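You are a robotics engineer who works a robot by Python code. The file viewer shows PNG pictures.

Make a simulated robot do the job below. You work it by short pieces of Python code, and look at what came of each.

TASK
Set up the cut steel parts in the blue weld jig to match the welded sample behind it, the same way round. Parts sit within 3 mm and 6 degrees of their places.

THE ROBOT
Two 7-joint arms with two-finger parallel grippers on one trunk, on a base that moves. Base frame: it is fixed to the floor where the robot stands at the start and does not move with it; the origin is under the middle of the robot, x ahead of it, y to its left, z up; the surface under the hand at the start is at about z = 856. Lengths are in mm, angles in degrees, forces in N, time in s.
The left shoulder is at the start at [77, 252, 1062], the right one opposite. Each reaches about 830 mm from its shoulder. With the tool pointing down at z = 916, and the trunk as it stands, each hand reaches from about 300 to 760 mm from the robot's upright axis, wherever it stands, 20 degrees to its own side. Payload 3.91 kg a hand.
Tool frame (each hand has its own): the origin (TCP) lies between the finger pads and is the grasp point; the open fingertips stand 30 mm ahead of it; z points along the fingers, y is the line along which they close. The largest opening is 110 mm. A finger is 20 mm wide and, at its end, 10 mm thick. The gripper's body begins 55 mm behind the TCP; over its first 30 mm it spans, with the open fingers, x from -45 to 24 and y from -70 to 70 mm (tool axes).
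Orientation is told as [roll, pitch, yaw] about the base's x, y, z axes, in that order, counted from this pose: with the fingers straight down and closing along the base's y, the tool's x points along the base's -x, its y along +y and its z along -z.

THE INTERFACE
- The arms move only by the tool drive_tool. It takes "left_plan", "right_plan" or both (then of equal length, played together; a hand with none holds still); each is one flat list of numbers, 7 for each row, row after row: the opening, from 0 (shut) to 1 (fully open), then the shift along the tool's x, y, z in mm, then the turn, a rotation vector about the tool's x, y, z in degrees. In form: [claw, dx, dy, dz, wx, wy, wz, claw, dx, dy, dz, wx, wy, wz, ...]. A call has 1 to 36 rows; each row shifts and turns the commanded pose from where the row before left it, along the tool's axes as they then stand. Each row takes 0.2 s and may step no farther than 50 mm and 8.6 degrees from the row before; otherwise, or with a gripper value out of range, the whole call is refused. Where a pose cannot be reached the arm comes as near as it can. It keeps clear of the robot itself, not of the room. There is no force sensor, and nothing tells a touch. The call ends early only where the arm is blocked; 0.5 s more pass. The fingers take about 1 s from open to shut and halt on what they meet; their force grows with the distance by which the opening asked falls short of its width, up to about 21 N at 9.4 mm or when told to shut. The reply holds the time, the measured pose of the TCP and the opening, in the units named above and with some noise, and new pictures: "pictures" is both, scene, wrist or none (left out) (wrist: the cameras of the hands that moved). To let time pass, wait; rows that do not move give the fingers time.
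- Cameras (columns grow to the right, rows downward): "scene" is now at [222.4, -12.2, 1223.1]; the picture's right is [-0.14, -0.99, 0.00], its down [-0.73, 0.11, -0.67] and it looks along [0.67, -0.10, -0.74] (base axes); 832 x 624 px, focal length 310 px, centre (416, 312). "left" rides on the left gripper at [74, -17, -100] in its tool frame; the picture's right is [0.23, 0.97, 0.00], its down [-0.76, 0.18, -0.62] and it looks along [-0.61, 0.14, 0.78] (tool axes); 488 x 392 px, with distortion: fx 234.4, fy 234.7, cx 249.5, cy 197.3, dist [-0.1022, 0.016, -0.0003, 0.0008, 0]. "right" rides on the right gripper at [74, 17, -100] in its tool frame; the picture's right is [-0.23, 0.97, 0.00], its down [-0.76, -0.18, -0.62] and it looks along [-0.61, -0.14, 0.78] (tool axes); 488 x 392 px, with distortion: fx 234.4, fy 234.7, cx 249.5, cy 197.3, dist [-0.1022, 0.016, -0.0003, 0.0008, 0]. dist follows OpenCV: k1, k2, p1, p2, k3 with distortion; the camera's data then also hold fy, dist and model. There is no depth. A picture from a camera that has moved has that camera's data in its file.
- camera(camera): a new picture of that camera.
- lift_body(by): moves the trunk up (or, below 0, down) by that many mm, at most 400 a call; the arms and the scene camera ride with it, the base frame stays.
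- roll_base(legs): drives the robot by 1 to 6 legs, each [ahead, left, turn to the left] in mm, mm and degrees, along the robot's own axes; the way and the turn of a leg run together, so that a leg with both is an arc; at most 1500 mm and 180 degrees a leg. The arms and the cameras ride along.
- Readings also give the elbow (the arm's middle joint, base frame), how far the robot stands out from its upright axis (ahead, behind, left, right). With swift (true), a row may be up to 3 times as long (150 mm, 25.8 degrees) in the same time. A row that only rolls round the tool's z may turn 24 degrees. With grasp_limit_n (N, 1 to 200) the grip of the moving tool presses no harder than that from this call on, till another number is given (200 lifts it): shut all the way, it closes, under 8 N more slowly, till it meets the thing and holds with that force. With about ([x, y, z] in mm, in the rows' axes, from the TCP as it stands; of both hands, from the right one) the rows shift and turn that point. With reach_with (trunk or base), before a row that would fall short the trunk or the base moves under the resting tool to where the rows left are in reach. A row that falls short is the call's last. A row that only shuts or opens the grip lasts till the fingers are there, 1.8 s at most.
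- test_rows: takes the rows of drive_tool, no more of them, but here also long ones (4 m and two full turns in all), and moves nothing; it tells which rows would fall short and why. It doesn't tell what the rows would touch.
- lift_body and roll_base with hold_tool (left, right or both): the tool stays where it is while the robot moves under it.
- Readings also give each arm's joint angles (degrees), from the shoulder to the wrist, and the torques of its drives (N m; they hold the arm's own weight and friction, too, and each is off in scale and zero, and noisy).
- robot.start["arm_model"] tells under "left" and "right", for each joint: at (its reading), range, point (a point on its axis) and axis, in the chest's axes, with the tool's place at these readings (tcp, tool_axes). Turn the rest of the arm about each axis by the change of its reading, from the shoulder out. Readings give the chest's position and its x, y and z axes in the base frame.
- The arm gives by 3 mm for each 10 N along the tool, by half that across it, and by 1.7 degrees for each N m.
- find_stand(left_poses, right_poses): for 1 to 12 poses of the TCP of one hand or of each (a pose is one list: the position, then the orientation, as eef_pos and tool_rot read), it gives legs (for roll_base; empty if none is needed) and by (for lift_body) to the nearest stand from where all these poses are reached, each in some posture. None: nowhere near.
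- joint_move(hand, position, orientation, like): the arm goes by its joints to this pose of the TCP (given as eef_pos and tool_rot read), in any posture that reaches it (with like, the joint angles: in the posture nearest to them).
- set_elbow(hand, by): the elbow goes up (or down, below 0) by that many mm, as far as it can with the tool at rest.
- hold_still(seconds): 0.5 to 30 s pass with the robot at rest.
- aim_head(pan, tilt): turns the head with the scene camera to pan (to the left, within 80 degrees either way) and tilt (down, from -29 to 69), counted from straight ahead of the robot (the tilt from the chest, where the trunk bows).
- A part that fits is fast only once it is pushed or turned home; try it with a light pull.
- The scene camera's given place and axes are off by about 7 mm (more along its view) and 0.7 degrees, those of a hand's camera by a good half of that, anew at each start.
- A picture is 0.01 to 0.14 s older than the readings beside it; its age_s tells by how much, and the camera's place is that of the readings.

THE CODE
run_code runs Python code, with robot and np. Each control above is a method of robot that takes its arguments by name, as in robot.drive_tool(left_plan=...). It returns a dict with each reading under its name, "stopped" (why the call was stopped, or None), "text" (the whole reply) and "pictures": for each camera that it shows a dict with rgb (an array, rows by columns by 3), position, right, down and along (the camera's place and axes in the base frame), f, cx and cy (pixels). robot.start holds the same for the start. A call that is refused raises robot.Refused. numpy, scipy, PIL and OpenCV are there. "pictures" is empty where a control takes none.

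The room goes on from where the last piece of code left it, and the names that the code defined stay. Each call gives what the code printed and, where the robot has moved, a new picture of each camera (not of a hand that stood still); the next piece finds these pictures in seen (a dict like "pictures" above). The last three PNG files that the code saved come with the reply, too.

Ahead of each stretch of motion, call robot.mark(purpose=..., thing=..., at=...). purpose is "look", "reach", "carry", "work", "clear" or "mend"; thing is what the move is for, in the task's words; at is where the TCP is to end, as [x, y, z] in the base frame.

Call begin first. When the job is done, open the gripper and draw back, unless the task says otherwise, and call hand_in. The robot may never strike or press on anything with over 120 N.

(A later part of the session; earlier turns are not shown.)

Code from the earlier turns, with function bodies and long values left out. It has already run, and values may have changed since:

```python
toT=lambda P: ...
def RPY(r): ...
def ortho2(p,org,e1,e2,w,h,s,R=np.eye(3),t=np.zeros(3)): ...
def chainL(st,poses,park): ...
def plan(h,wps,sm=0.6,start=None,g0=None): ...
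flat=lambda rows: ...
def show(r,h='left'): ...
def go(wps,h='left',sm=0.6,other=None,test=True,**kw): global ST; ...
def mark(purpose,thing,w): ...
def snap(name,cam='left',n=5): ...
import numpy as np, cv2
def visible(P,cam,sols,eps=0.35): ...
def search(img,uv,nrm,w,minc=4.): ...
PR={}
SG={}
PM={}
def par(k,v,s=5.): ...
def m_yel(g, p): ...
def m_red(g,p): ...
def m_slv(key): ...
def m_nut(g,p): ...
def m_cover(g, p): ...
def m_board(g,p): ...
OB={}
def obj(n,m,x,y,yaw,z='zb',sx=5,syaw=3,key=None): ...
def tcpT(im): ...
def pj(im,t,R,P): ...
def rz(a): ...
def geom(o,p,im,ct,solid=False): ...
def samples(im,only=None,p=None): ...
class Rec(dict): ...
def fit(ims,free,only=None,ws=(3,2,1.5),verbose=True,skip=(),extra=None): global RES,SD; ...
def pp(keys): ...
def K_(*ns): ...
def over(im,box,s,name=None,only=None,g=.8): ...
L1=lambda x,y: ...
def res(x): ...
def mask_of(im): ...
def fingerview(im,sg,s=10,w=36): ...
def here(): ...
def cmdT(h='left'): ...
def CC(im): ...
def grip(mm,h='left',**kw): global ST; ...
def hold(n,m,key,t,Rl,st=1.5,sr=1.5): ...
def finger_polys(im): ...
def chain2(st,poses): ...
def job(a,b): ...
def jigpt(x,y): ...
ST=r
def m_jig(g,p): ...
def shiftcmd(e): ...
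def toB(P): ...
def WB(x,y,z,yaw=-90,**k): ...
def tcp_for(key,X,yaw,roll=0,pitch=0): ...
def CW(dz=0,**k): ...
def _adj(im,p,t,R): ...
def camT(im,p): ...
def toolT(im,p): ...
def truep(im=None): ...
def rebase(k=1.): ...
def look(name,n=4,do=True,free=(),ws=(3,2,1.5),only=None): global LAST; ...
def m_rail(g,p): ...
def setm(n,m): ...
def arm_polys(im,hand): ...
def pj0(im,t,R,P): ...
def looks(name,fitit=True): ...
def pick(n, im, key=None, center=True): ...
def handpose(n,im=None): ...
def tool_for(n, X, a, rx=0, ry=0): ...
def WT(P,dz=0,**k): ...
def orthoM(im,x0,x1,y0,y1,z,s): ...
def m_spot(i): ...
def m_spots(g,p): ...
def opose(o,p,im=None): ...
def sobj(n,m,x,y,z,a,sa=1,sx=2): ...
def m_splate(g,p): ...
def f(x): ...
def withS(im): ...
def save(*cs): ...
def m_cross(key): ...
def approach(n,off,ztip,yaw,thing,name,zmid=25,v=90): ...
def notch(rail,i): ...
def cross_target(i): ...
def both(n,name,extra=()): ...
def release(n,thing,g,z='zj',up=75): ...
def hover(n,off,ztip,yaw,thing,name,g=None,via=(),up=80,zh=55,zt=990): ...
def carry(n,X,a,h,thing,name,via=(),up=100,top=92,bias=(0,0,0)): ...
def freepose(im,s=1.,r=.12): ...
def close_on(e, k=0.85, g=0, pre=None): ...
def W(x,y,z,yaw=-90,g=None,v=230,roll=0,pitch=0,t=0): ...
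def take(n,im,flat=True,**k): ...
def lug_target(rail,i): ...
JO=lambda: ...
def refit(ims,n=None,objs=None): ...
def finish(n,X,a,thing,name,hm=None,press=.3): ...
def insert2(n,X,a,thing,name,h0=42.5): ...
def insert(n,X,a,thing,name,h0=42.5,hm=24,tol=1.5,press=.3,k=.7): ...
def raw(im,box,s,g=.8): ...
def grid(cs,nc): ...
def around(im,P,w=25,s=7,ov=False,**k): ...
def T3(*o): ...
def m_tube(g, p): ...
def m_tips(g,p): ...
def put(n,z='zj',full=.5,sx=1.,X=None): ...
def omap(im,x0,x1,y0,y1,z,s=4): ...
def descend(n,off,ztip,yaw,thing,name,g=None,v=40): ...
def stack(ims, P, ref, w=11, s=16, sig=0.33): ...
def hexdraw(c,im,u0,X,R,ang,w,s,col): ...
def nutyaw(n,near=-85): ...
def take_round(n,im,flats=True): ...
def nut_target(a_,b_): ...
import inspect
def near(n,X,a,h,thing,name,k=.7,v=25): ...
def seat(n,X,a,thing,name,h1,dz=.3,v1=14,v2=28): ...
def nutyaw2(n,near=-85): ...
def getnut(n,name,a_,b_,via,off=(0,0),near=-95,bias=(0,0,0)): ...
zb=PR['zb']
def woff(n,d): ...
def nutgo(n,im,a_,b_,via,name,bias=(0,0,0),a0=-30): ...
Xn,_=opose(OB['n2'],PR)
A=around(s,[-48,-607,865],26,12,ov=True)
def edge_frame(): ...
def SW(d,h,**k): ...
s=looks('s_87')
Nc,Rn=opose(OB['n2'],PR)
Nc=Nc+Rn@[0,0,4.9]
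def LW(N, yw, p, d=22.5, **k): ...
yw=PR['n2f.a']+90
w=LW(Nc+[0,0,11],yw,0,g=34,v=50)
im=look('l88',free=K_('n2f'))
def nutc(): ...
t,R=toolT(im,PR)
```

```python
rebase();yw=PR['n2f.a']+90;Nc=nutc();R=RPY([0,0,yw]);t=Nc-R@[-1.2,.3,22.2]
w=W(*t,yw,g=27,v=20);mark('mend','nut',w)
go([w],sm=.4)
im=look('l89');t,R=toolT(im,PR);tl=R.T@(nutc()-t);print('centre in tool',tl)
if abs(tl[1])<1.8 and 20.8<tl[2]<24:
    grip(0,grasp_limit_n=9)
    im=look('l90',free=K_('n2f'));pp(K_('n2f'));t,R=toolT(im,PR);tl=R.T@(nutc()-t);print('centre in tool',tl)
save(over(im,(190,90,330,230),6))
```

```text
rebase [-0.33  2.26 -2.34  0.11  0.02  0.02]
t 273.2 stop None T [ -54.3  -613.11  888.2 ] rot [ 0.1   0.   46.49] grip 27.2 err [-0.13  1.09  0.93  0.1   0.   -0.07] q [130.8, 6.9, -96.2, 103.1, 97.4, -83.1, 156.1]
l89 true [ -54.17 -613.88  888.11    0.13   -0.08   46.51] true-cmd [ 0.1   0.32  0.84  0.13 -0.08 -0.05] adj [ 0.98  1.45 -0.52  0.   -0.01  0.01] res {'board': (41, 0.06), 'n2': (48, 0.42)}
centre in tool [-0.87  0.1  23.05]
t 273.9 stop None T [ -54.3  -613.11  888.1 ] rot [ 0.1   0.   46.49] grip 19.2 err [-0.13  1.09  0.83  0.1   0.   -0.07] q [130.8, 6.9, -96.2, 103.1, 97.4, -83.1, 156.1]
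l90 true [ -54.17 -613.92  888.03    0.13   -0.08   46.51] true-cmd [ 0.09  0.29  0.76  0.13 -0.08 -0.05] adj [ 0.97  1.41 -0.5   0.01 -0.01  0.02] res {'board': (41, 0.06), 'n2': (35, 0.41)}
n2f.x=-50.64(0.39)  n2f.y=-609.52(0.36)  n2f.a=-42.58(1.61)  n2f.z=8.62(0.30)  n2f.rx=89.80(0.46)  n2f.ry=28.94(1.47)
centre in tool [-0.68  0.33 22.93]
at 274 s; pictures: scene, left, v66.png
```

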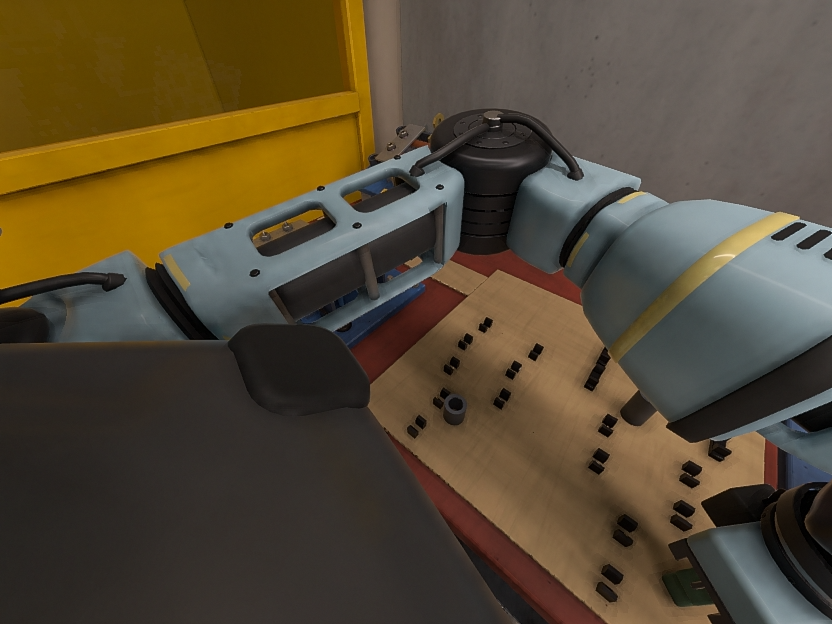

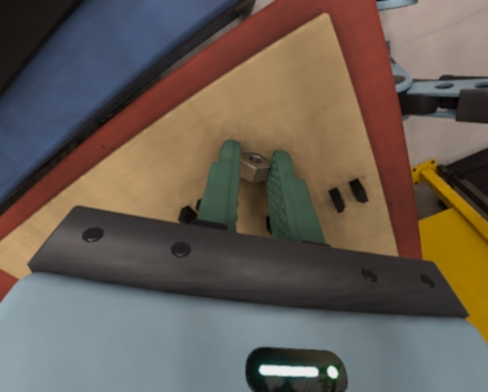

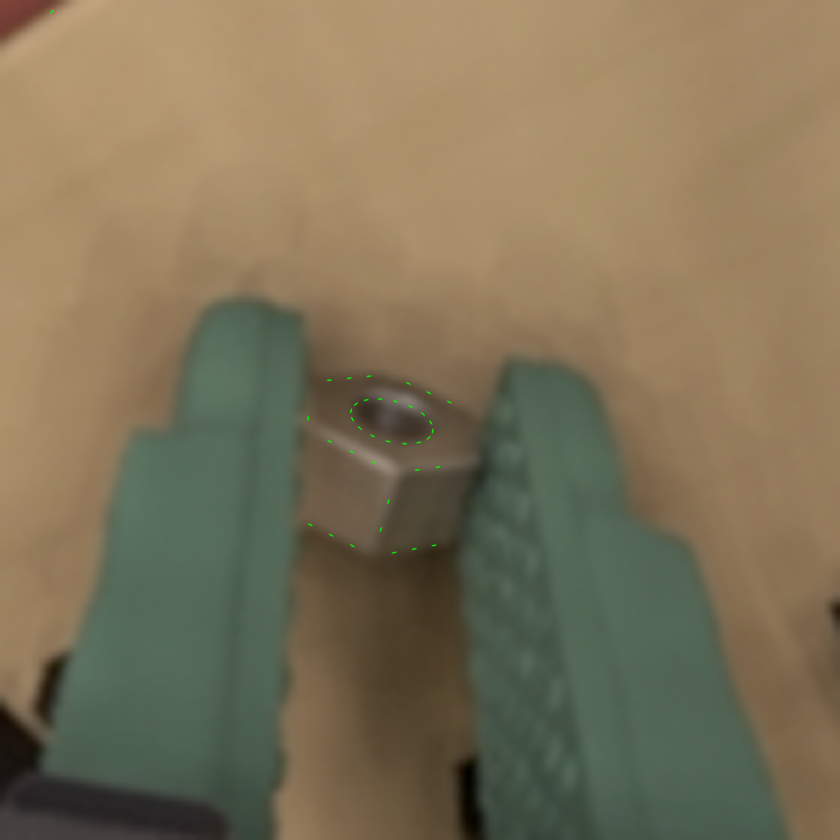

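```python
take('n2',im)
rebase();N0=Nc.copy()
def LW2(N,yw,p,**k):
    R=RPY([0,p,yw]);t=np.array(N)-R@tl;return W(*t,yw,pitch=p,**k)
Ne=np.r_[N0[0]-2,N0[1]-2,zb+11.6+4.5]
w=LW2(Ne,52,45,v=25);mark('mend','nut',w)
go([LW2(N0+[0,0,9],47,4,v=40),LW2(N0+[-1,-1,14],49,18),LW2(N0+[-1,-1,14],51,32),LW2(Ne+[0,0,4],52,45),w],sm=.4)
im=look('l91');t,R=toolT(im,PR);print('corner height',(t+R@[-10,0,30])[2]-zb,'nut centre',t+R@tl)
s=looks('s_91')
save(over(im,(190,90,330,230),6))
```

```text
in hand [-5.58  0.41 22.95]
angles [-89.71  28.81  89.14]
rebase [ 0.09  0.29  0.76  0.13 -0.08 -0.05]
t 276.0 stop None T [ -46.27 -603.55  888.1 ] rot [-0.5  45.1  51.69] grip 19.1 err [-0.51 -0.66 -1.17 -0.5   0.1  -0.31] q [109.9, 28.9, -82.4, 108.5, 108.6, -58.7, 137.7]
l91 true [ -47.38 -603.73  889.63   -0.52   45.02   51.57] true-cmd [-1.67 -0.8   0.36 -0.52  0.02 -0.43] adj [-0.51  0.18 -0.42 -0.03  0.02 -0.01] res {'board': (27, 0.08)}
corner height 4.878367657473859 nut centre [ -57.26 -615.98  872.94]
at 276 s; pictures: scene, left, v67.png
```

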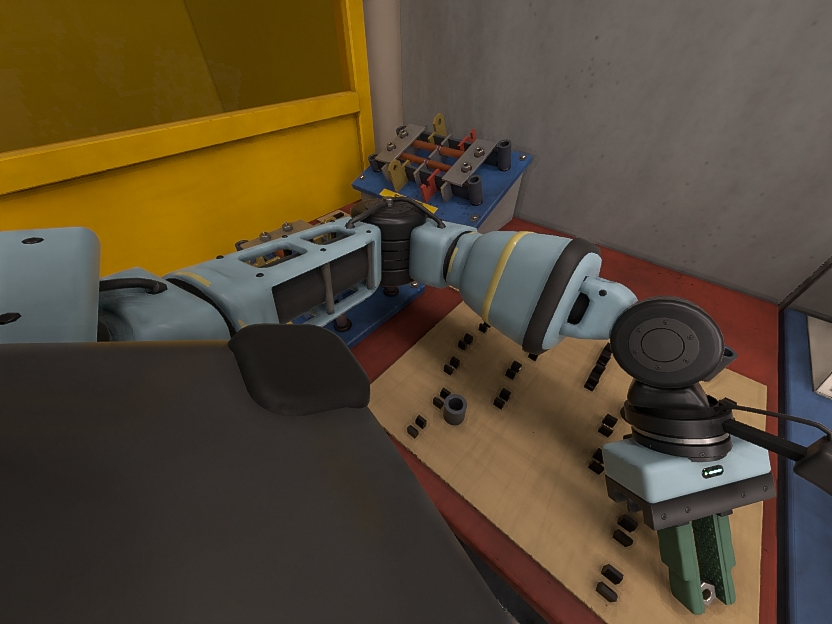

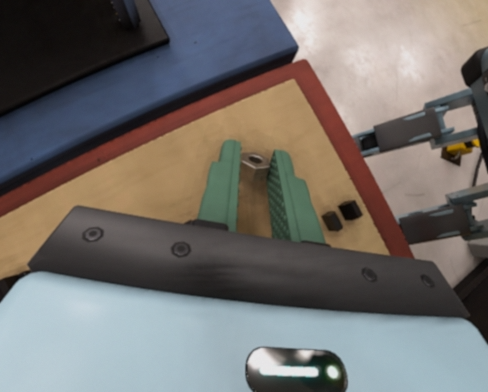

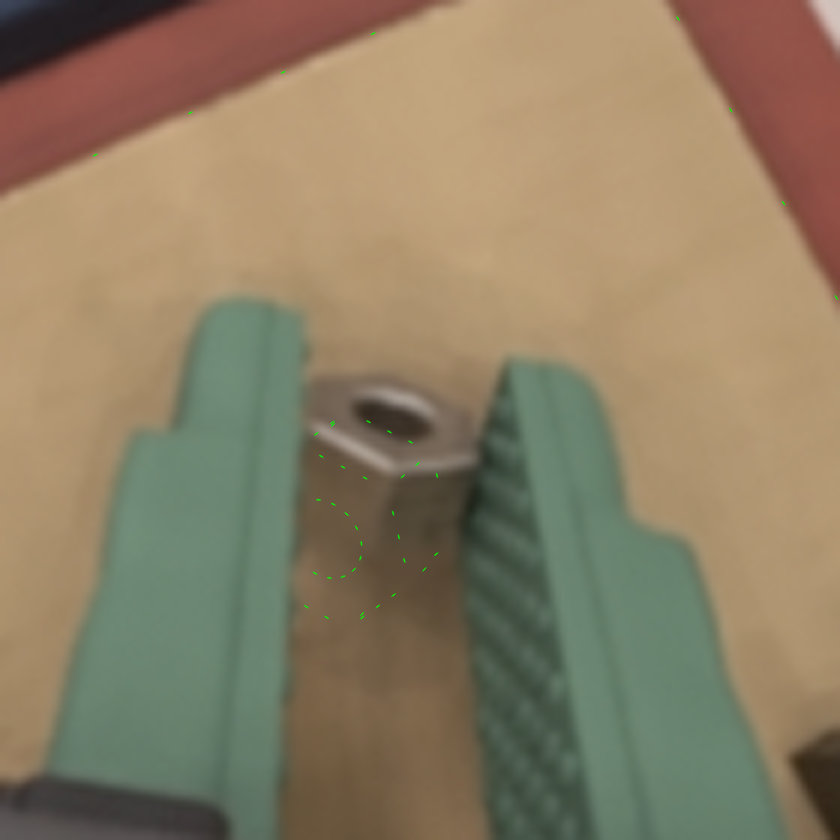

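```python
OB.pop('n2');c=cmdT()
w=W(c[0],c[1],c[2]-3.3,c[5],roll=c[3],pitch=c[4],t=.3);mark('mend','nut',w)
go([w],sm=.2);grip(34)
im=look('l92');s=looks('s_92')
save(np.hstack([raw(im,(190,90,346,246),4),around(s,[-55,-613,862],39,8)]))
```

```text
t 276.9 stop None T [ -45.31 -605.23  885.7 ] rot [-0.5  45.   51.59] grip 19.1 err [ 0.59 -2.26 -0.27 -0.5   0.   -0.41] q [109.5, 28.7, -82.6, 108.1, 108.4, -58.7, 137.3]
t 277.5 stop None T [ -45.32 -605.33  885.6 ] rot [-0.5  45.   51.59] grip 34.0 err [ 0.59 -2.36 -0.37 -0.5   0.   -0.41] q [109.5, 28.7, -82.6, 108.1, 108.4, -58.7, 137.3]
l92 true [ -46.53 -604.46  885.71   -0.49   45.03   51.54] true-cmd [-0.82 -1.52 -0.25 -0.49  0.03 -0.46] adj [-1.03 -0.01  0.55 -0.01  0.   -0.04] res {'board': (27, 0.07)}
s_92 648 546 |
at 278 s; pictures: scene, left, v68.png
```

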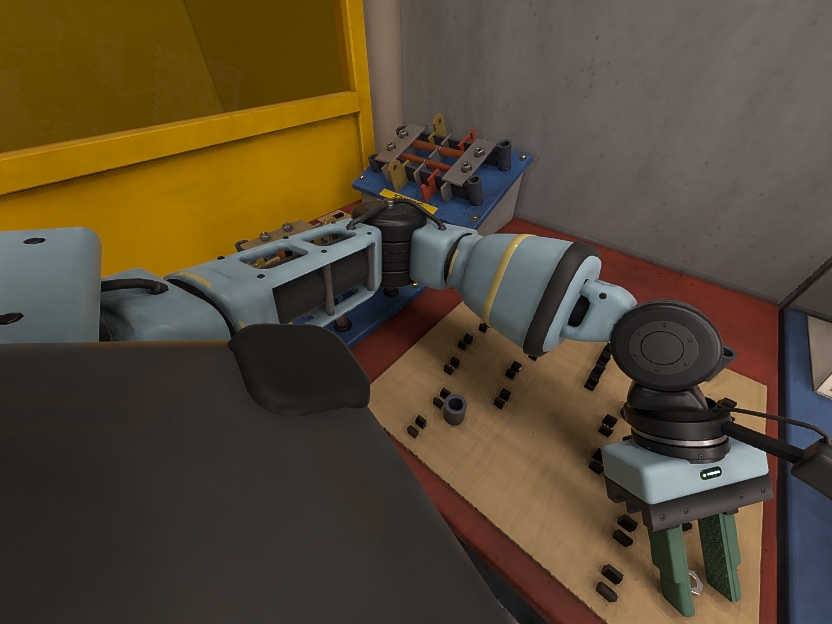

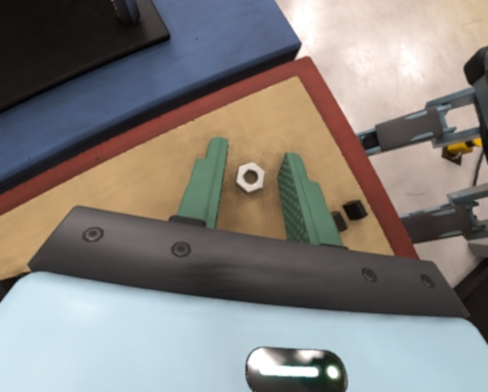

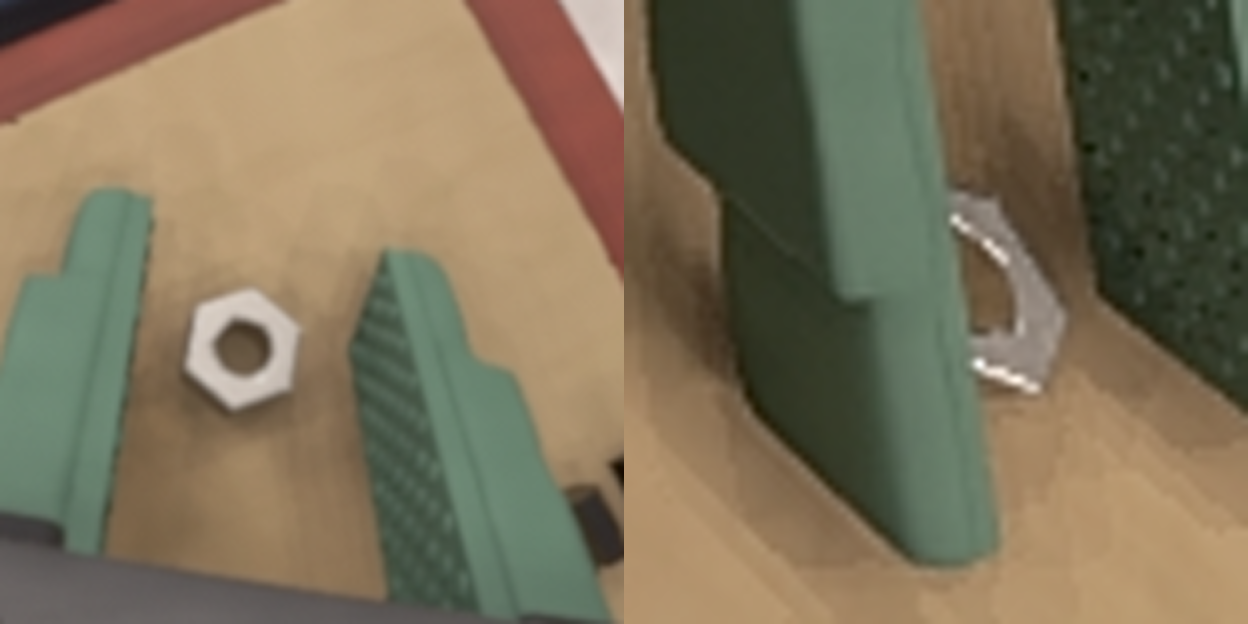

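```python
t,R=toolT(im,PR);ct,cR=camT(im,PR)
from scipy.optimize import least_squares
q=least_squares(lambda p:pj(im,ct,cR,np.array([[p[0],p[1],zb+9.7]]))[0]-[250.2,176.8],[-55,-612]).x;print(q)
obj('n2',m_nut,q[0],q[1],49,'zb',sx=2,syaw=10,key='n2g')
fit([im],set(K_('n2g')),ws=(3,2,1.5),verbose=False,only=['n2']);pp(K_('n2g'))
A=over(im,(215,140,285,210),9)
Xn,_=opose(OB['n2'],PR);yw=PR['n2g.a']-30;print(Xn,yw)
rebase();w=W(Xn[0],Xn[1],zb+30+13,yw,g=30,v=30);mark('mend','nut',W(Xn[0],Xn[1],zb+30.5,yw))
c=cmdT();tl=np.array([-.7,.3,22.9])
go([W(c[0],c[1],c[2]+9,c[5],pitch=c[4],v=40),LW2(np.r_[Xn[:2],zb+28],yw+14,22),W(Xn[0],Xn[1],zb+30+19,yw,g=30),w],sm=.4)
im=look('l93',free=K_('n2g'));pp(K_('n2g'));t,R=toolT(im,PR);Xn,_=opose(OB['n2'],PR);print('nut in tool',R.T@(Xn-t))
save(np.hstack([A,over(im,(215,125,285,195),9)]))
```

```text
[ -52.47 -612.19]
Traceback (most recent call last):
  File "code117", line 5, in <module>
    fit([im],set(K_('n2g')),ws=(3,2,1.5),verbose=False,only=['n2']);pp(K_('n2g'))
    ~~~^^^^^^^^^^^^^^^^^^^^^^^^^^^^^^^^^^^^^^^^^^^^^^^^^^^^^^^^^^^^
  File "code17", line 79, in fit
    J=np.vstack(Js);r=np.concatenate(rs);Wt=np.concatenate(Ws)
ValueError: need at least one array to concatenate
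at 278 s; pictures: none, as the robot has not moved
```

```python
im=look('l92b',free=K_('n2g'));pp(K_('n2g'))
A=over(im,(215,140,285,210),9)
Xn,_=opose(OB['n2'],PR);yw=PR['n2g.a']-30;print(Xn,yw)
assert 5<yw<35 and np.hypot(Xn[0]+52.5,Xn[1]+612)<3
rebase();w=W(Xn[0],Xn[1],zb+30+13,yw,g=30,v=30);mark('mend','nut',W(Xn[0],Xn[1],zb+30.5,yw))
c=cmdT();tl=np.array([-.7,.3,22.9])
go([W(c[0],c[1],c[2]+9,c[5],pitch=c[4],v=40),LW2(np.r_[Xn[:2],zb+28],yw+14,22),W(Xn[0],Xn[1],zb+30+19,yw,g=30),w],sm=.4)
im=look('l93',free=K_('n2g'));pp(K_('n2g'));t,R=toolT(im,PR);Xn,_=opose(OB['n2'],PR);print('nut in tool',R.T@(Xn-t))
save(np.hstack([A,over(im,(215,125,285,195),9)]))
```

```text
l92b true [ -46.28 -604.31  886.09   -0.49   45.03   51.55] true-cmd [-0.57 -1.38  0.12 -0.49  0.03 -0.45] adj [-0.78  0.14  0.92 -0.01  0.   -0.04] res {'board': (27, 0.08), 'n2': (51, 0.51)}
n2g.x=-52.51(0.34)  n2g.y=-612.27(0.26)  n2g.a=50.77(1.65)
[ -52.51 -612.27  856.47] 20.766049837681997
rebase [-0.57 -1.38  0.12 -0.49  0.03 -0.45]
t 280.0 stop None T [ -52.77 -611.63  899.5 ] rot [-0.1   0.   20.89] grip 30.2 err [-0.31  0.62  0.03 -0.1   0.    0.12] q [130.0, 7.6, -93.8, 103.3, 97.0, -85.6, 130.3]
l93 true [ -52.22 -612.32  899.42    0.     -0.09   20.8 ] true-cmd [ 0.29 -0.05 -0.05  0.   -0.09  0.04] adj [ 0.59  1.88 -0.18  0.04  0.01 -0.04] res {'board': (35, 0.07), 'n2': (45, 0.1)}
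n2g.x=-51.93(0.24)  n2g.y=-611.77(0.21)  n2g.a=50.59(2.30)
nut in tool [-0.39  0.41 42.95]
at 280 s; pictures: scene, left, v69.png
```

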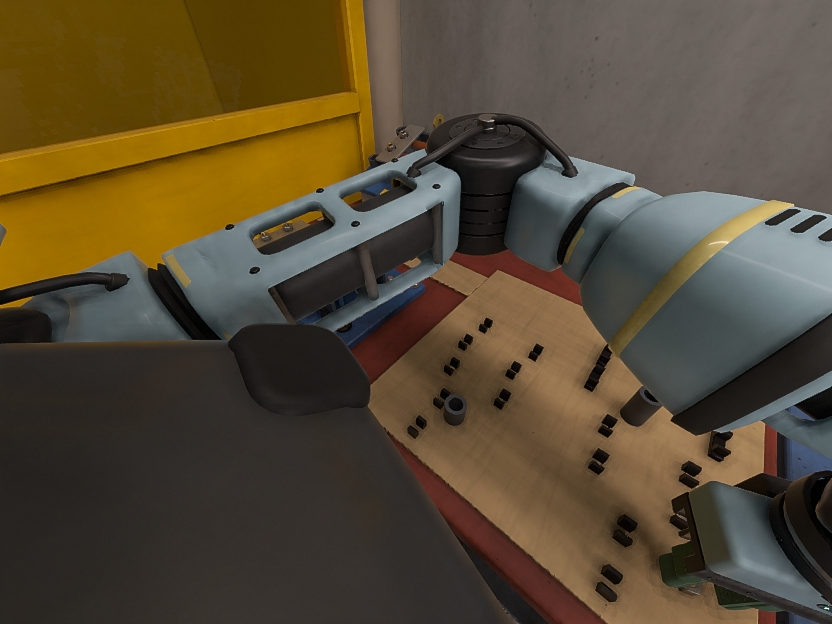

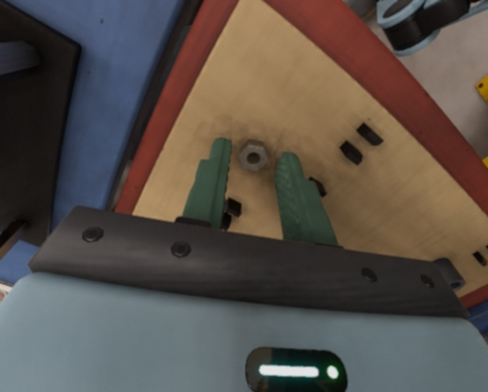

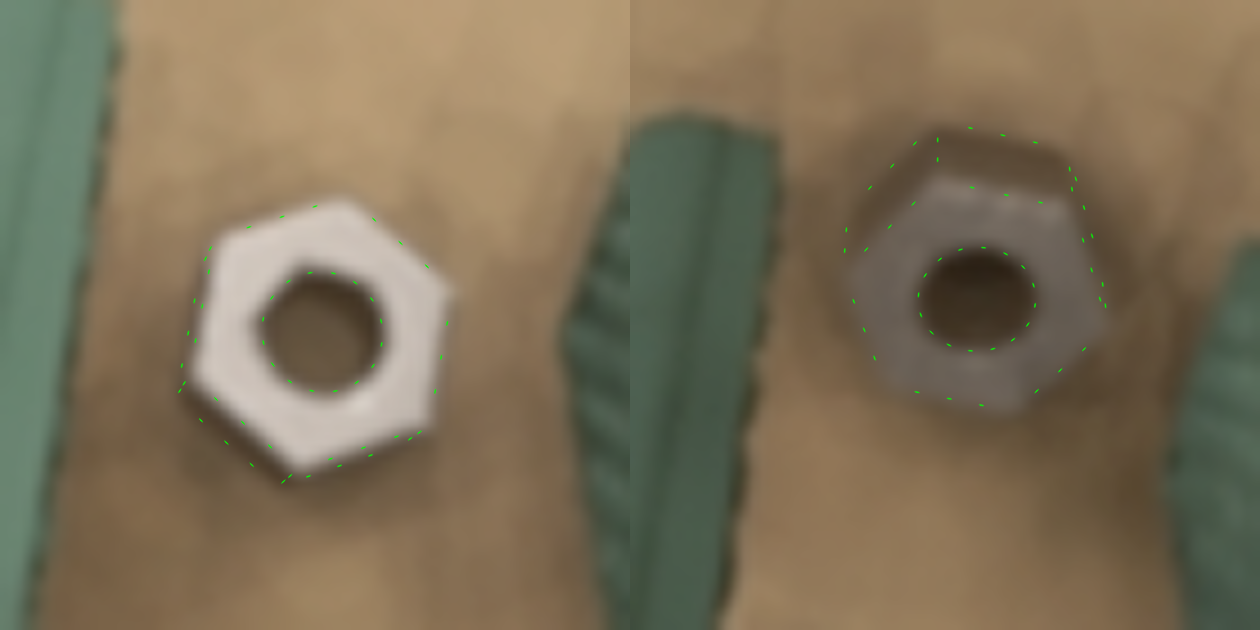

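```python
rebase();w=W(Xn[0],Xn[1],zb+30+.1,yw,g=26,v=22);mark('reach','nut',w)
go([w],sm=.4)
im=look('l94');t,R=toolT(im,PR);tl=R.T@(Xn-t);print('nut in tool',tl,ST['left_joint torques'])
if abs(tl[1])<1.8 and 29<tl[2]<31:
    grip(0,grasp_limit_n=9)
    im=look('l95',free=K_('n2g'));t,R=toolT(im,PR);Xn,_=opose(OB['n2'],PR);print('nut in tool',R.T@(Xn-t))
save(over(im,(215,125,295,205),9))
```

```text
rebase [ 0.29 -0.05 -0.05  0.   -0.09  0.04]
t 281.3 stop None T [ -51.89 -613.01  886.4 ] rot [ 0.    0.   20.79] grip 26.3 err [ 0.15 -1.23 -0.17 -0.    0.    0.02] q [128.8, 7.6, -94.7, 103.3, 95.7, -84.8, 130.4]
l94 true [ -52.04 -612.32  887.01    0.11   -0.     20.77] true-cmd [-0.11 -0.56  0.44  0.11 -0.    0.01] adj [ 0.93  1.04 -0.    0.03 -0.   -0.06] res {'board': (30, 0.07), 'n2': (47, 0.19)}
nut in tool [-0.3   0.42 30.54] [17.04, 1.27, 8.59, -0.1, -0.02, 0.05, 0.01]
t 282.4 stop None T [ -51.88 -612.91  886.3 ] rot [ 0.    0.   20.89] grip 16.8 err [ 0.15 -1.13 -0.27 -0.    0.    0.12] q [128.8, 7.6, -94.7, 103.4, 95.7, -84.8, 130.4]
l95 true [ -52.   -612.26  886.89    0.11    0.     20.78] true-cmd [-0.07 -0.49  0.32  0.11  0.    0.01] adj [ 0.87  1.01 -0.02  0.03  0.   -0.06] res {'board': (30, 0.06), 'n2': (26, 0.2)}
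nut in tool [-0.09  0.28 30.42]
at 282 s; pictures: scene, left, v70.png
```

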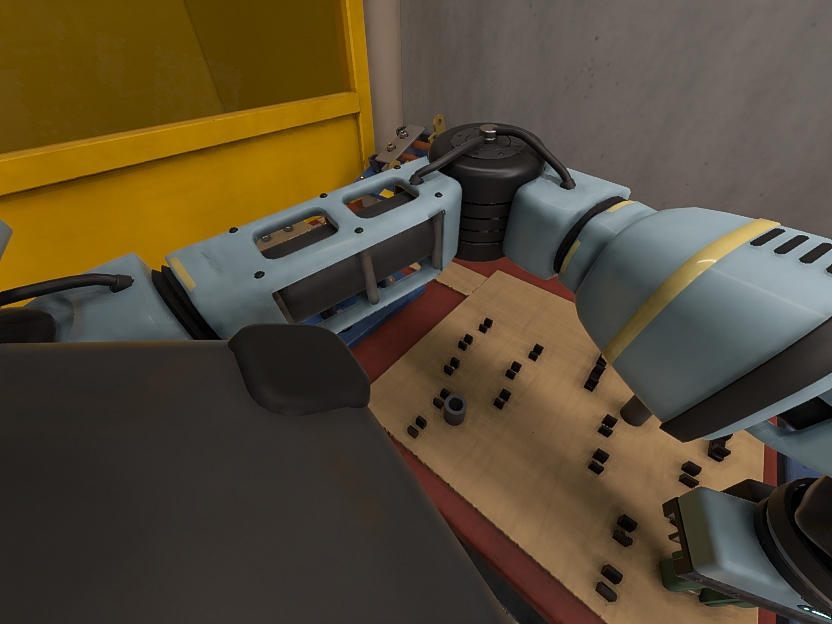

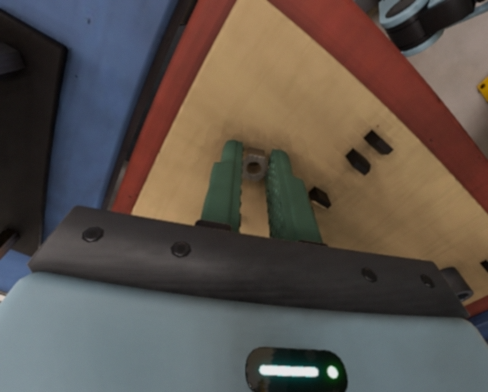

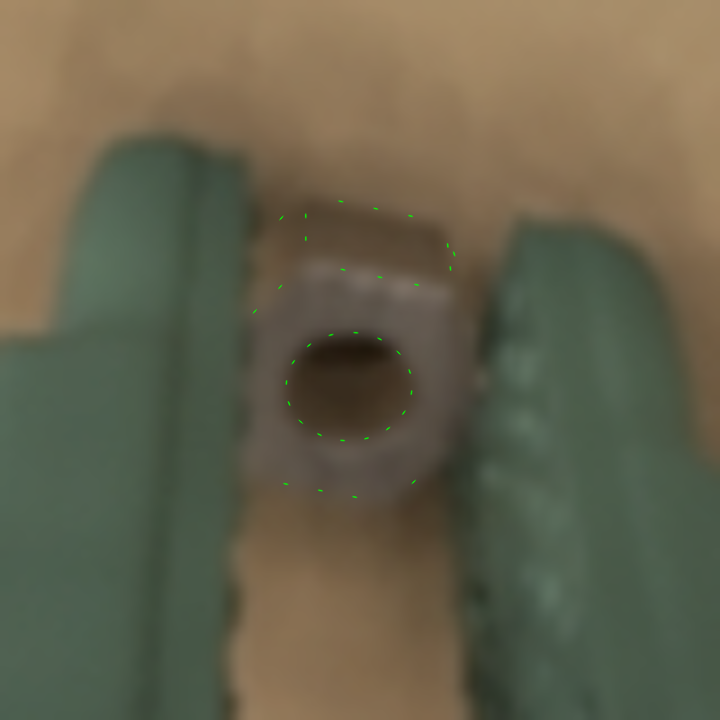

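```python
take_round('n2',im);PR['n2h.a']=PM['n2h.a']=-30;SG['n2h.a']=1.5;X,a=nut_target(-1,-1)
P=tool_for('n2',X,a);mark('carry','nut',WT(P))
go([CW(12,v=50),W(-50,-595,940,8,v=110)],sm=.5)
im=look('l96',free=K_('n2h'));pp(K_('n2h'))
if 16<ST['left_grip_width']<17.5 and abs(PR['n2h.x'])<1.2:
    P=tool_for('n2',X,a);P[:3]-=(-1,1,0)
    go([W(-45,-500,990,-15,v=200),WT(P,55,v=200),WT(P,28,v=110)])
    im,s=both('n2','97');print(X)
    save(np.hstack([over(im,(200,100,320,220),6)[:640],around(s,X,32,10,ov=True)]))
else: save(over(im,(215,125,295,205),9))
```

```text
in hand [-0.09  0.28 30.42]
t 283.9 stop None T [ -49.67 -595.03  941.1 ] rot [0.1  0.1  8.19] grip 16.8 err [ 0.33 -0.    1.1   0.1   0.1   0.19] q [132.3, 10.7, -89.2, 105.3, 100.6, -89.9, 117.2]
l96 true [ -50.04 -595.8   940.38    0.08    0.22    8.16] true-cmd [-0.04 -0.8   0.38  0.08  0.22  0.16] adj [0.17 1.5  0.47 0.06 0.01 0.02] res {'jig': (26, 0.29), 'board': (40, 0.07), 's2': (73, 0.2), 'n2': (34, 0.35)}
n2h.x=-0.16(0.30)  n2h.y=0.22(0.16)  n2h.z=30.40(0.45)  n2h.rx=0.04(0.30)  n2h.ry=-0.06(0.57)  n2h.a=-30.45(1.19)
t 288.0 stop None T [ -14.11 -105.69  967.5 ] rot [ -0.3    0.2  -59.61] grip 16.8 err [ 2.53  0.11 -2.15 -0.28  0.13 -0.14] q [125.0, 98.7, -73.3, 128.1, 102.3, -105.8, -14.4]
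l97 true [ -15.27 -106.69  968.97   -0.37    0.11  -59.73] true-cmd [ 1.37 -1.1  -0.68 -0.35  0.04 -0.26] adj [ 0.94  1.07  2.16 -0.01 -0.03  0.02] res {'jig': (107, 0.24), 'spots': (69, 0.2), 'railA': (68, 0.26), 'railB': (29, 0.27), 'xS': (69, 0.34), 'xB': (29, 0.24), 'r1': (30, 0.21), 'r2': (57, 0.31), 't2': (38, 0.27), 'p1': (76, 0.44), 'n2': (29, 0.31)}
n2h.x=0.70(0.29)  n2h.y=-0.14(0.13)  n2h.z=30.66(0.45)  n2h.rx=0.05(0.30)  n2h.ry=0.04(0.56)  n2h.a=-30.61(1.26)
part [ -15.94 -106.21  938.32   -0.33   -0.05  -90.34]
[ -17.4  -104.59  911.25]
s_97 304 251 |
at 288 s; pictures: scene, left, v71.png
```

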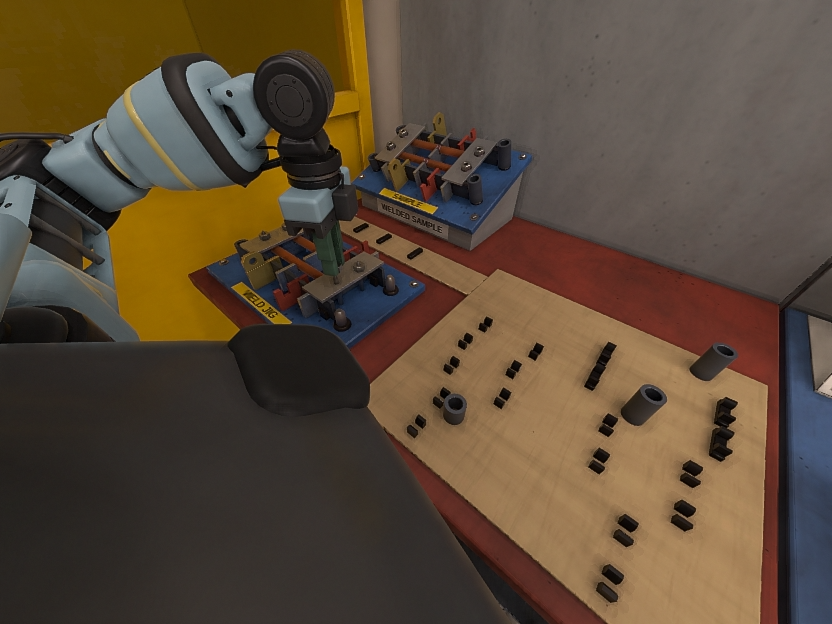

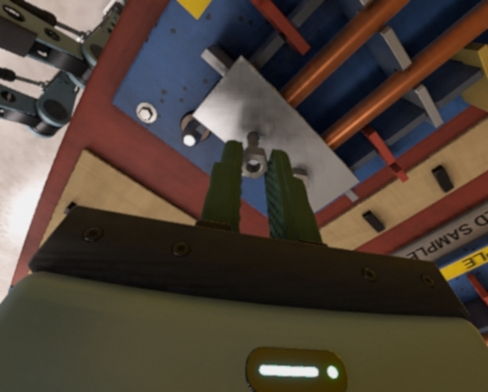

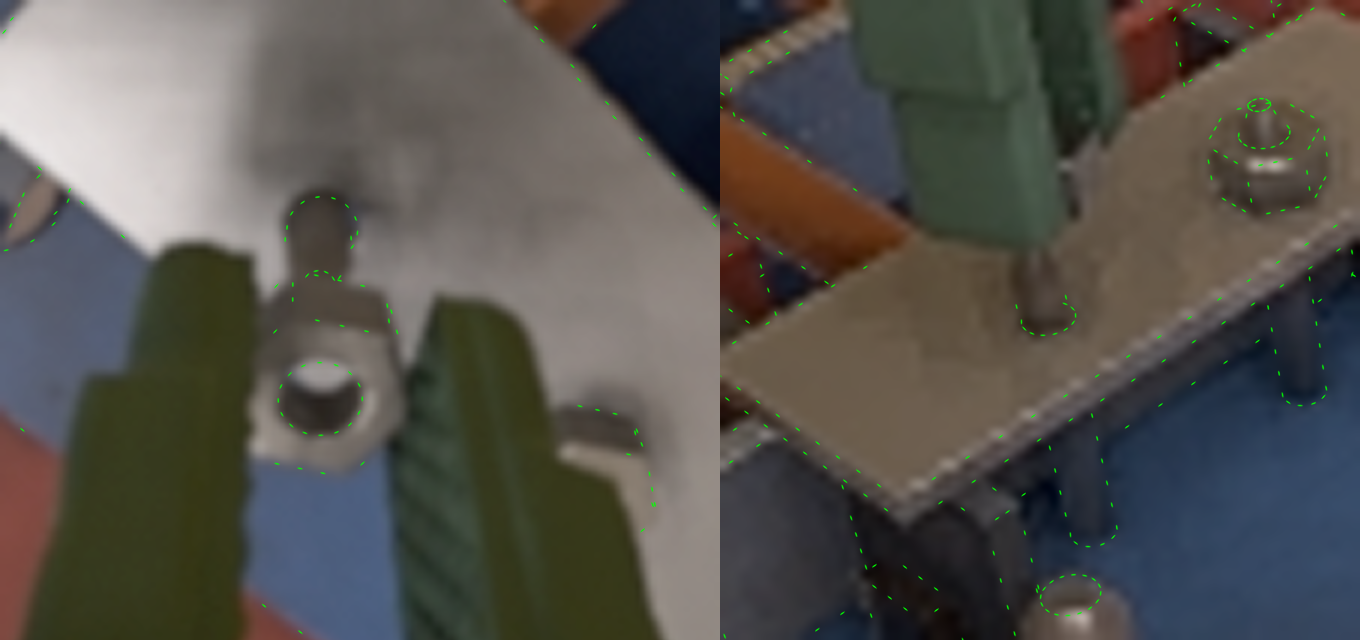

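```python
PM['n2h.x']=-.16;SG['n2h.x']=.4;SG['n2h.z']=1.5
fit([im,s],set(K_('n2h',im['name'],s['name'])),ws=(2,1.5),verbose=False);pp(K_('n2h'));print(handpose('n2'))
im,s,e=near('n2',X,a,19.5,'nut','98',k=.72,v=18)
if np.abs(e[:2]).max()<1.5:
    im,s,ok=seat('n2',X,a,'nut','99',15.5);print(ok)
save(np.hstack([over(im,(200,100,320,220),6)[:640],around(s,X,32,10,ov=True)]))
```

```text
n2h.x=-0.01(0.33)  n2h.y=0.07(0.15)  n2h.z=32.01(0.61)  n2h.rx=0.04(0.30)  n2h.ry=0.05(0.56)  n2h.a=-30.76(1.27)
[ -15.41 -106.72  936.96   -0.34   -0.04  -90.49]
rebase [ 1.37 -1.1  -0.67 -0.35  0.04 -0.26]
t 289.0 stop None T [ -17.7  -102.98  962.8 ] rot [  0.3    0.3  -59.21] grip 16.8 err [-0.99  2.12  0.03  0.35  0.33 -0.06] q [124.5, 99.7, -73.7, 129.1, 101.4, -104.8, -14.2]
l98 true [ -17.51 -105.07  963.52    0.14    0.25  -59.24] true-cmd [-0.62  0.11  0.75  0.19  0.29 -0.08] adj [ 0.35  0.64  1.29 -0.08 -0.01 -0.05] res {'jig': (102, 0.25), 'board': (26, 0.19), 'spots': (73, 0.24), 'railA': (69, 0.23), 'railB': (31, 0.28), 'xS': (73, 0.33), 'xB': (27, 0.2), 'r1': (33, 0.24), 'r2': (53, 0.3), 't2': (37, 0.32), 't1': (26, 0.25), 'p1': (76, 0.53), 'n2': (32, 0.25)}
n2h.x=0.03(0.33)  n2h.y=0.07(0.15)  n2h.z=31.88(0.60)  n2h.rx=0.05(0.29)  n2h.ry=0.06(0.55)  n2h.a=-30.59(1.28)
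part [ -17.47 -104.85  931.63    0.02    0.36  -89.83]
error [-0.07 -0.26  0.88] 0.08646383089779874
rebase [-0.62  0.11  0.75  0.19  0.29 -0.08]
t 290.6 stop None T [ -19.12 -104.36  944.2 ] rot [ -0.2   -0.3  -59.11] grip 16.8 err [-1.69  0.18  0.76 -0.14 -0.25  0.21] q [122.5, 101.2, -75.7, 129.9, 99.7, -100.9, -15.3]
l99 true [ -18.33 -104.37  944.7    -0.21   -0.42  -59.23] true-cmd [-0.88  0.31  1.26 -0.15 -0.37  0.09] adj [-0.01 -0.25  1.08 -0.14 -0.03 -0.  ] res {'jig': (92, 0.27), 'spots': (74, 0.29), 'railA': (59, 0.26), 'railB': (28, 0.28), 'xS': (70, 0.39), 'xB': (28, 0.2), 'r1': (34, 0.22), 'r2': (53, 0.31), 't2': (33, 0.42), 't1': (26, 0.19), 'p1': (69, 0.5)}
n2h.x=0.05(0.34)  n2h.y=0.05(0.17)  n2h.z=31.66(0.61)  n2h.rx=0.04(0.30)  n2h.ry=-0.15(0.55)  n2h.a=-29.96(1.37)
part [ -18.29 -104.56  913.04    0.1    -0.6   -89.19]
end error [-0.9   0.02  1.78] 0.7263998238087765 [3.21, 0.42, 6.55, -0.6, 0.0, 0.02, 0.02] [4.13, -0.09, 6.84, -0.97, 0.0, -0.03, -0.02]
False
s_99 304 251 |
at 291 s; pictures: scene, left, v72.png
```

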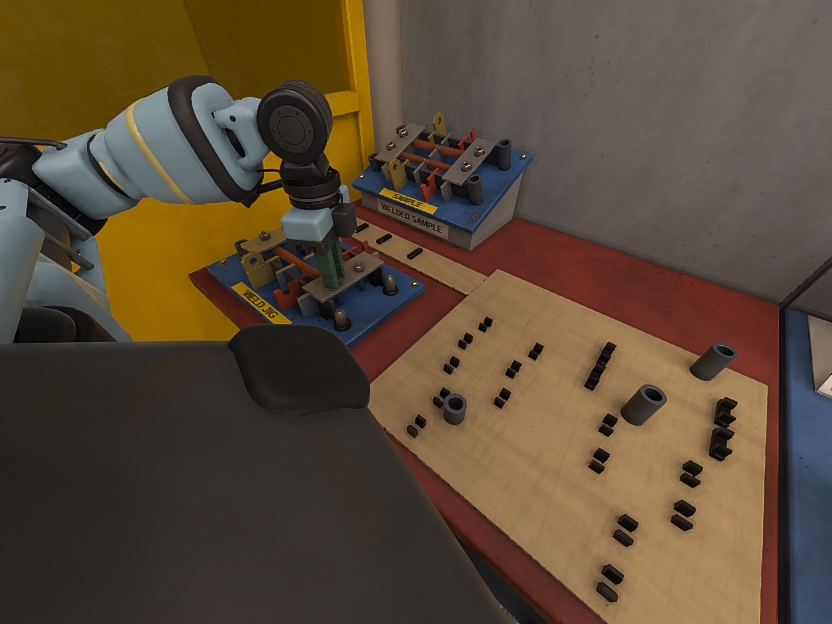

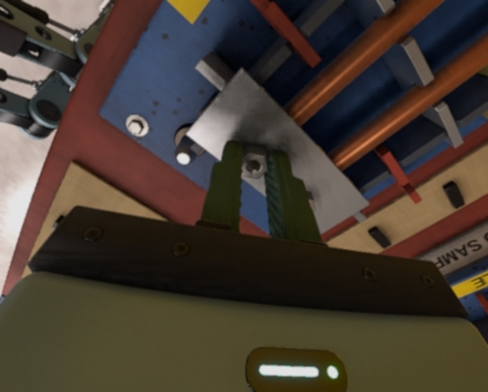

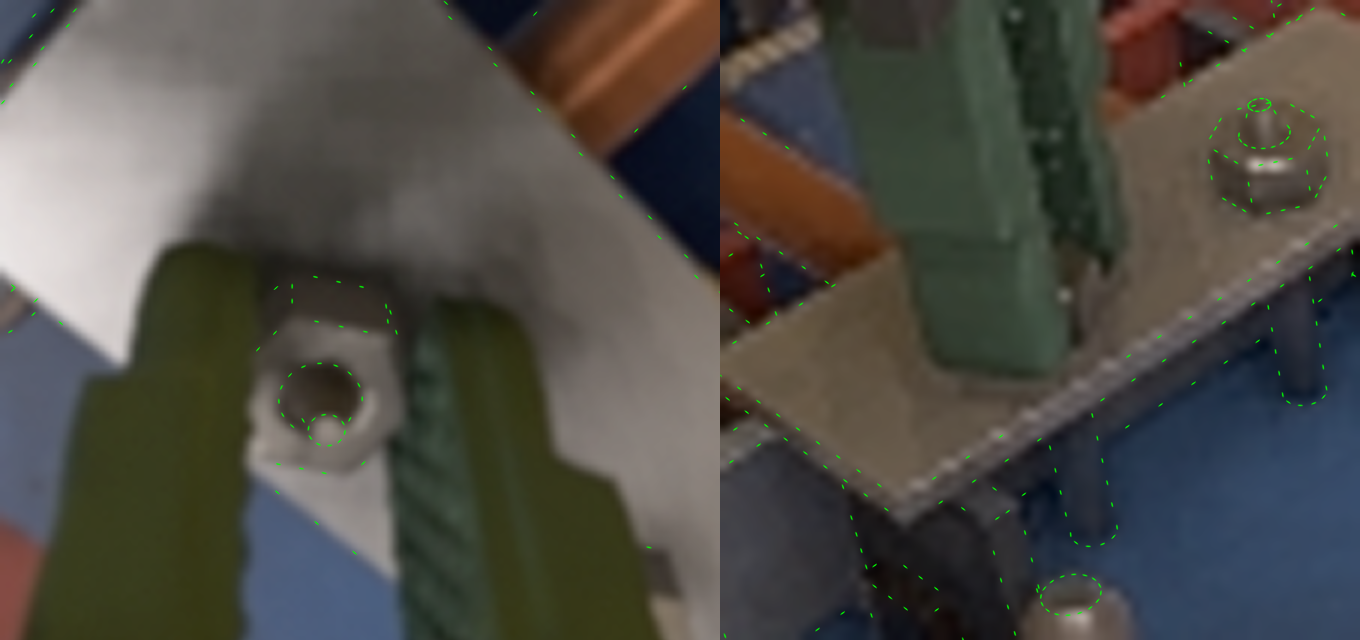

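```python
release('n2','nut',28,up=62);PR['n2j.z']=PM['n2j.z']=45
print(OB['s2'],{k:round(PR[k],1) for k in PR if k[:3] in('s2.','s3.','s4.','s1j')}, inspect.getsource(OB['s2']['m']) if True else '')
im=hover('s2',(0,0),7,-90,'short sleeve','l100',g=44,up=60,zh=40,zt=985)
s=looks('s_100');refit([s])
save(np.hstack([over(im,(170,40,350,220),4),around(s,X+[24,0,0],40,9,ov=True)]))
```

```text
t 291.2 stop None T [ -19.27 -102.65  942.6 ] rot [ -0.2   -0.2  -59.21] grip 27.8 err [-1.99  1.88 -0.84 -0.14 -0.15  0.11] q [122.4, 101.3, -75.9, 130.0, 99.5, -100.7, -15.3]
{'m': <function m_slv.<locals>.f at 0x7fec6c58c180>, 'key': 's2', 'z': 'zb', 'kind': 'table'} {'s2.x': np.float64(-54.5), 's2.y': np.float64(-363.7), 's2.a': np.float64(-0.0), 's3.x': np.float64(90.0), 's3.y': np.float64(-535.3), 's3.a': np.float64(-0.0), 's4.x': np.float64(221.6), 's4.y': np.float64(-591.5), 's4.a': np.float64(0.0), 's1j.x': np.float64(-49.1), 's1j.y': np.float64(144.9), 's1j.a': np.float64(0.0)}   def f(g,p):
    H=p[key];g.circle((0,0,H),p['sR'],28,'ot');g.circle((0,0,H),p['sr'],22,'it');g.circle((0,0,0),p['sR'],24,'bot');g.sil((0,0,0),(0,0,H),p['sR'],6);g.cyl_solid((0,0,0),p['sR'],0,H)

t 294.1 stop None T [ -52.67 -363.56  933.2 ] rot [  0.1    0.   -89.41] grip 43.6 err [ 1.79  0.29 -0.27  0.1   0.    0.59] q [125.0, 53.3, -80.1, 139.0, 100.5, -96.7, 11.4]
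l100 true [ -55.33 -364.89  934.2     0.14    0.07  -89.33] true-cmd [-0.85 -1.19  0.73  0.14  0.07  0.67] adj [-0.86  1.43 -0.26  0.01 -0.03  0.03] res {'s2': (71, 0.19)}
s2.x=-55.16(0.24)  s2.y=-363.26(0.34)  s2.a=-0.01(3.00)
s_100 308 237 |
at 294 s; pictures: scene, left, v73.png
```

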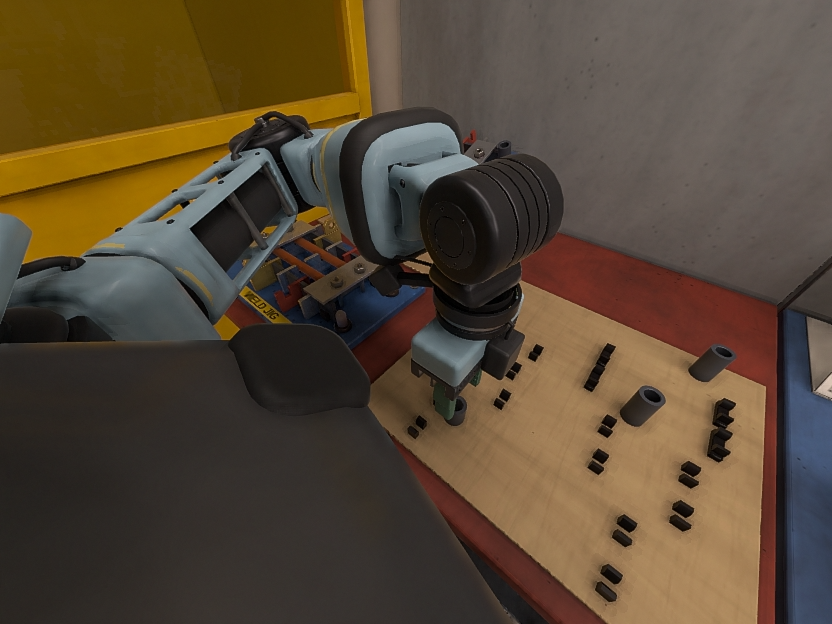

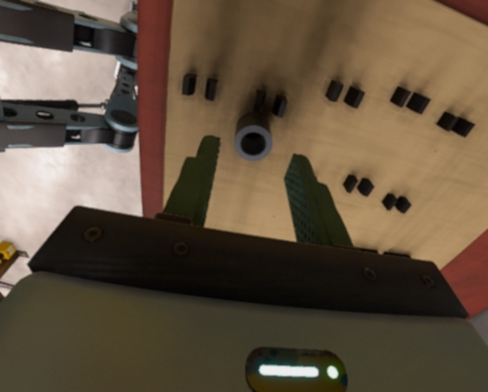

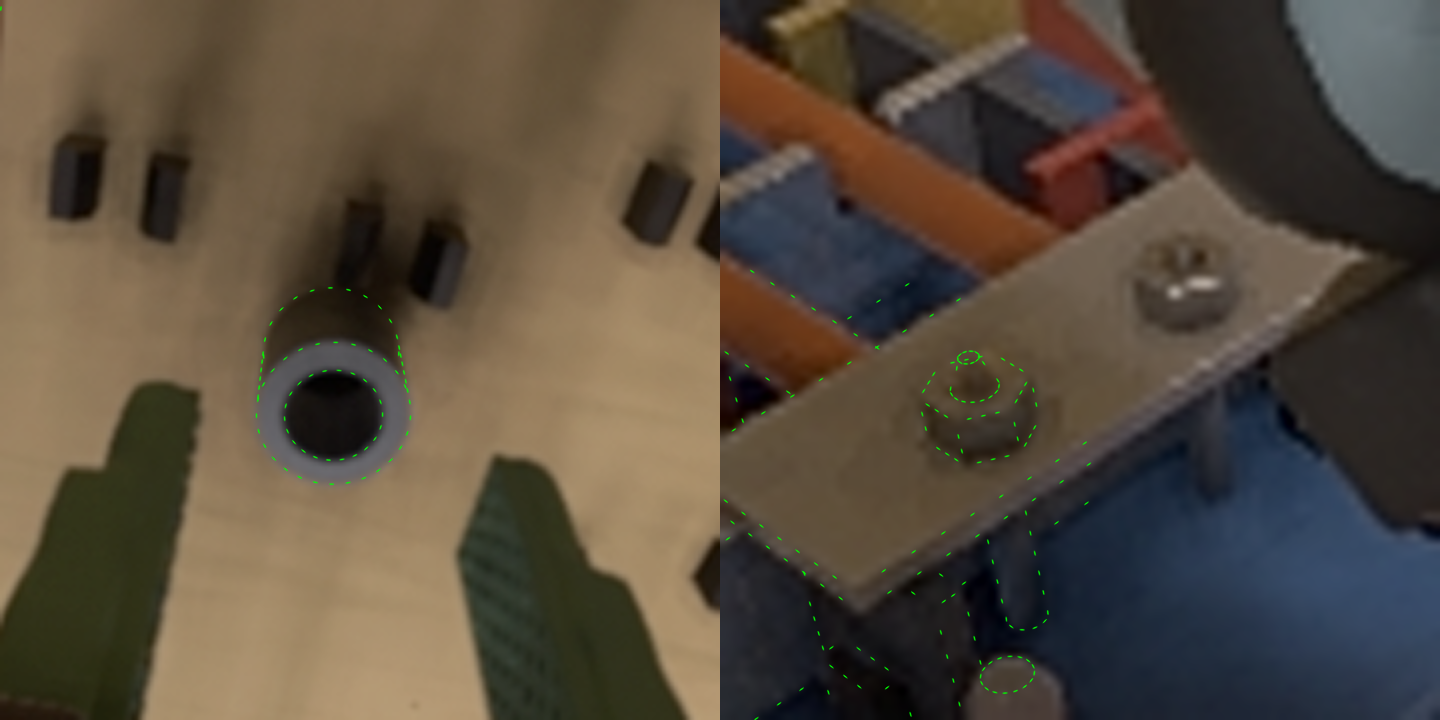

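```python
def slvgo(n,a_,b_,ztip,via,name,thing,bias=(0,0,0),up=110):
    im,e=descend(n,(0,0),ztip,-90,thing,'l'+name,g=40)
    if np.abs(e[:2]).max()>3.5 or abs(e[2])>3.5: print('STOP');return None
    t,R=toolT(im,PR);ey=R[:,1]*(R[:,1]@e)
    if np.abs(ey).max()>1.5:
        c=cmdT();go([W(c[0]-.85*ey[0],c[1]-.85*ey[1],c[2],c[5],roll=c[3],pitch=c[4],g=34,t=.2)],sm=.2)
    grip(0,grasp_limit_n=200)
    if not 23.5<ST['left_grip_width']<28: print('STOP width');return None
    im=look('l'+name+'g',free=K_(OB[n]['key']))
    take_round(n,im,flats=False)
    X=np.r_[jigpt(a_*PR['px'],b_*PR['py']),PR['zj']+6];a=-90
    im,s=carry(n,X+[0,1.5*b_,0],a,46,thing,name+'c',via=via,up=up,top=76,bias=bias)
    save(np.hstack([over(im,(180,60,340,220),4),around(s,X+[0,0,30],32,10,ov=True)]));return X,a
r=slvgo('s2',1,1,6,[W(20,-50,1012,-90)],'101','short sleeve',bias=(0,1,-1))
```

```text
rebase [-0.85 -1.19  0.73  0.14  0.07  0.67]
t 295.8 stop None T [ -51.81 -362.83  894.7 ] rot [ -0.1   -0.2  -90.01] grip 40.1 err [ 3.31  0.7   2.23 -0.1  -0.2  -0.01] q [119.5, 54.3, -83.3, 139.8, 92.8, -93.9, 9.7]
l101 true [ -53.77 -363.47  893.68   -0.22   -0.14  -90.13] true-cmd [ 1.39 -0.21  1.21 -0.22 -0.14 -0.13] adj [-1.18 -0.22  0.04  0.02 -0.    0.05] res {'s2': (69, 0.19)}
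grasp error [ 1.39 -0.21  1.21] [13.07, -0.35, 6.57, -0.07, 0.06, -0.09, -0.04] [12.08, -0.23, 6.15, -1.35, 0.05, 0.09, -0.04]
t 296.6 stop None T [ -51.91 -362.83  894.7 ] rot [ -0.1   -0.2  -90.01] grip 26.0 err [ 3.21  0.7   2.23 -0.1  -0.2  -0.01] q [119.5, 54.3, -83.3, 139.8, 92.8, -93.9, 9.7]
l101g true [ -54.   -363.33  893.59   -0.19   -0.14  -90.14] true-cmd [ 1.16 -0.08  1.11 -0.19 -0.14 -0.14] adj [-1.41 -0.09 -0.06  0.02 -0.03  0.04] res {'s2': (38, 0.22)}
in hand [ 0.3   0.22 37.11]
t 300.9 stop None T [ 65.58 147.32 953.4 ] rot [ -0.2   -0.2  -90.11] grip 26.0 err [ 4.57  2.01 -2.97 -0.2  -0.06 -0.11] q [119.5, 96.1, -72.9, 74.8, 86.7, -104.2, -97.6]
l101c true [ 65.44 145.38 954.19  -0.15  -0.16 -90.28] true-cmd [ 4.58 -0.32 -2.18 -0.15 -0.02 -0.28] adj [ 0.85 -0.36  0.39  0.11 -0.02 -0.08] res {'jig': (137, 0.19), 's1': (68, 0.3), 'p2': (54, 0.25), 'n1': (43, 0.41), 's2': (47, 0.24)}
s2h.x=0.08(0.25)  s2h.y=0.11(0.15)  s2h.z=36.94(0.30)  s2h.rx=0.09(0.25)  s2h.ry=-0.39(0.36)  s2h.a=0.00(0.01)
part [ 65.46 145.36 917.24  -0.05  -0.4  -90.29]
want [ 61.16 146.9  872.25] -90
s_101c 258 188 |
at 301 s; pictures: scene, left, v74.png
```

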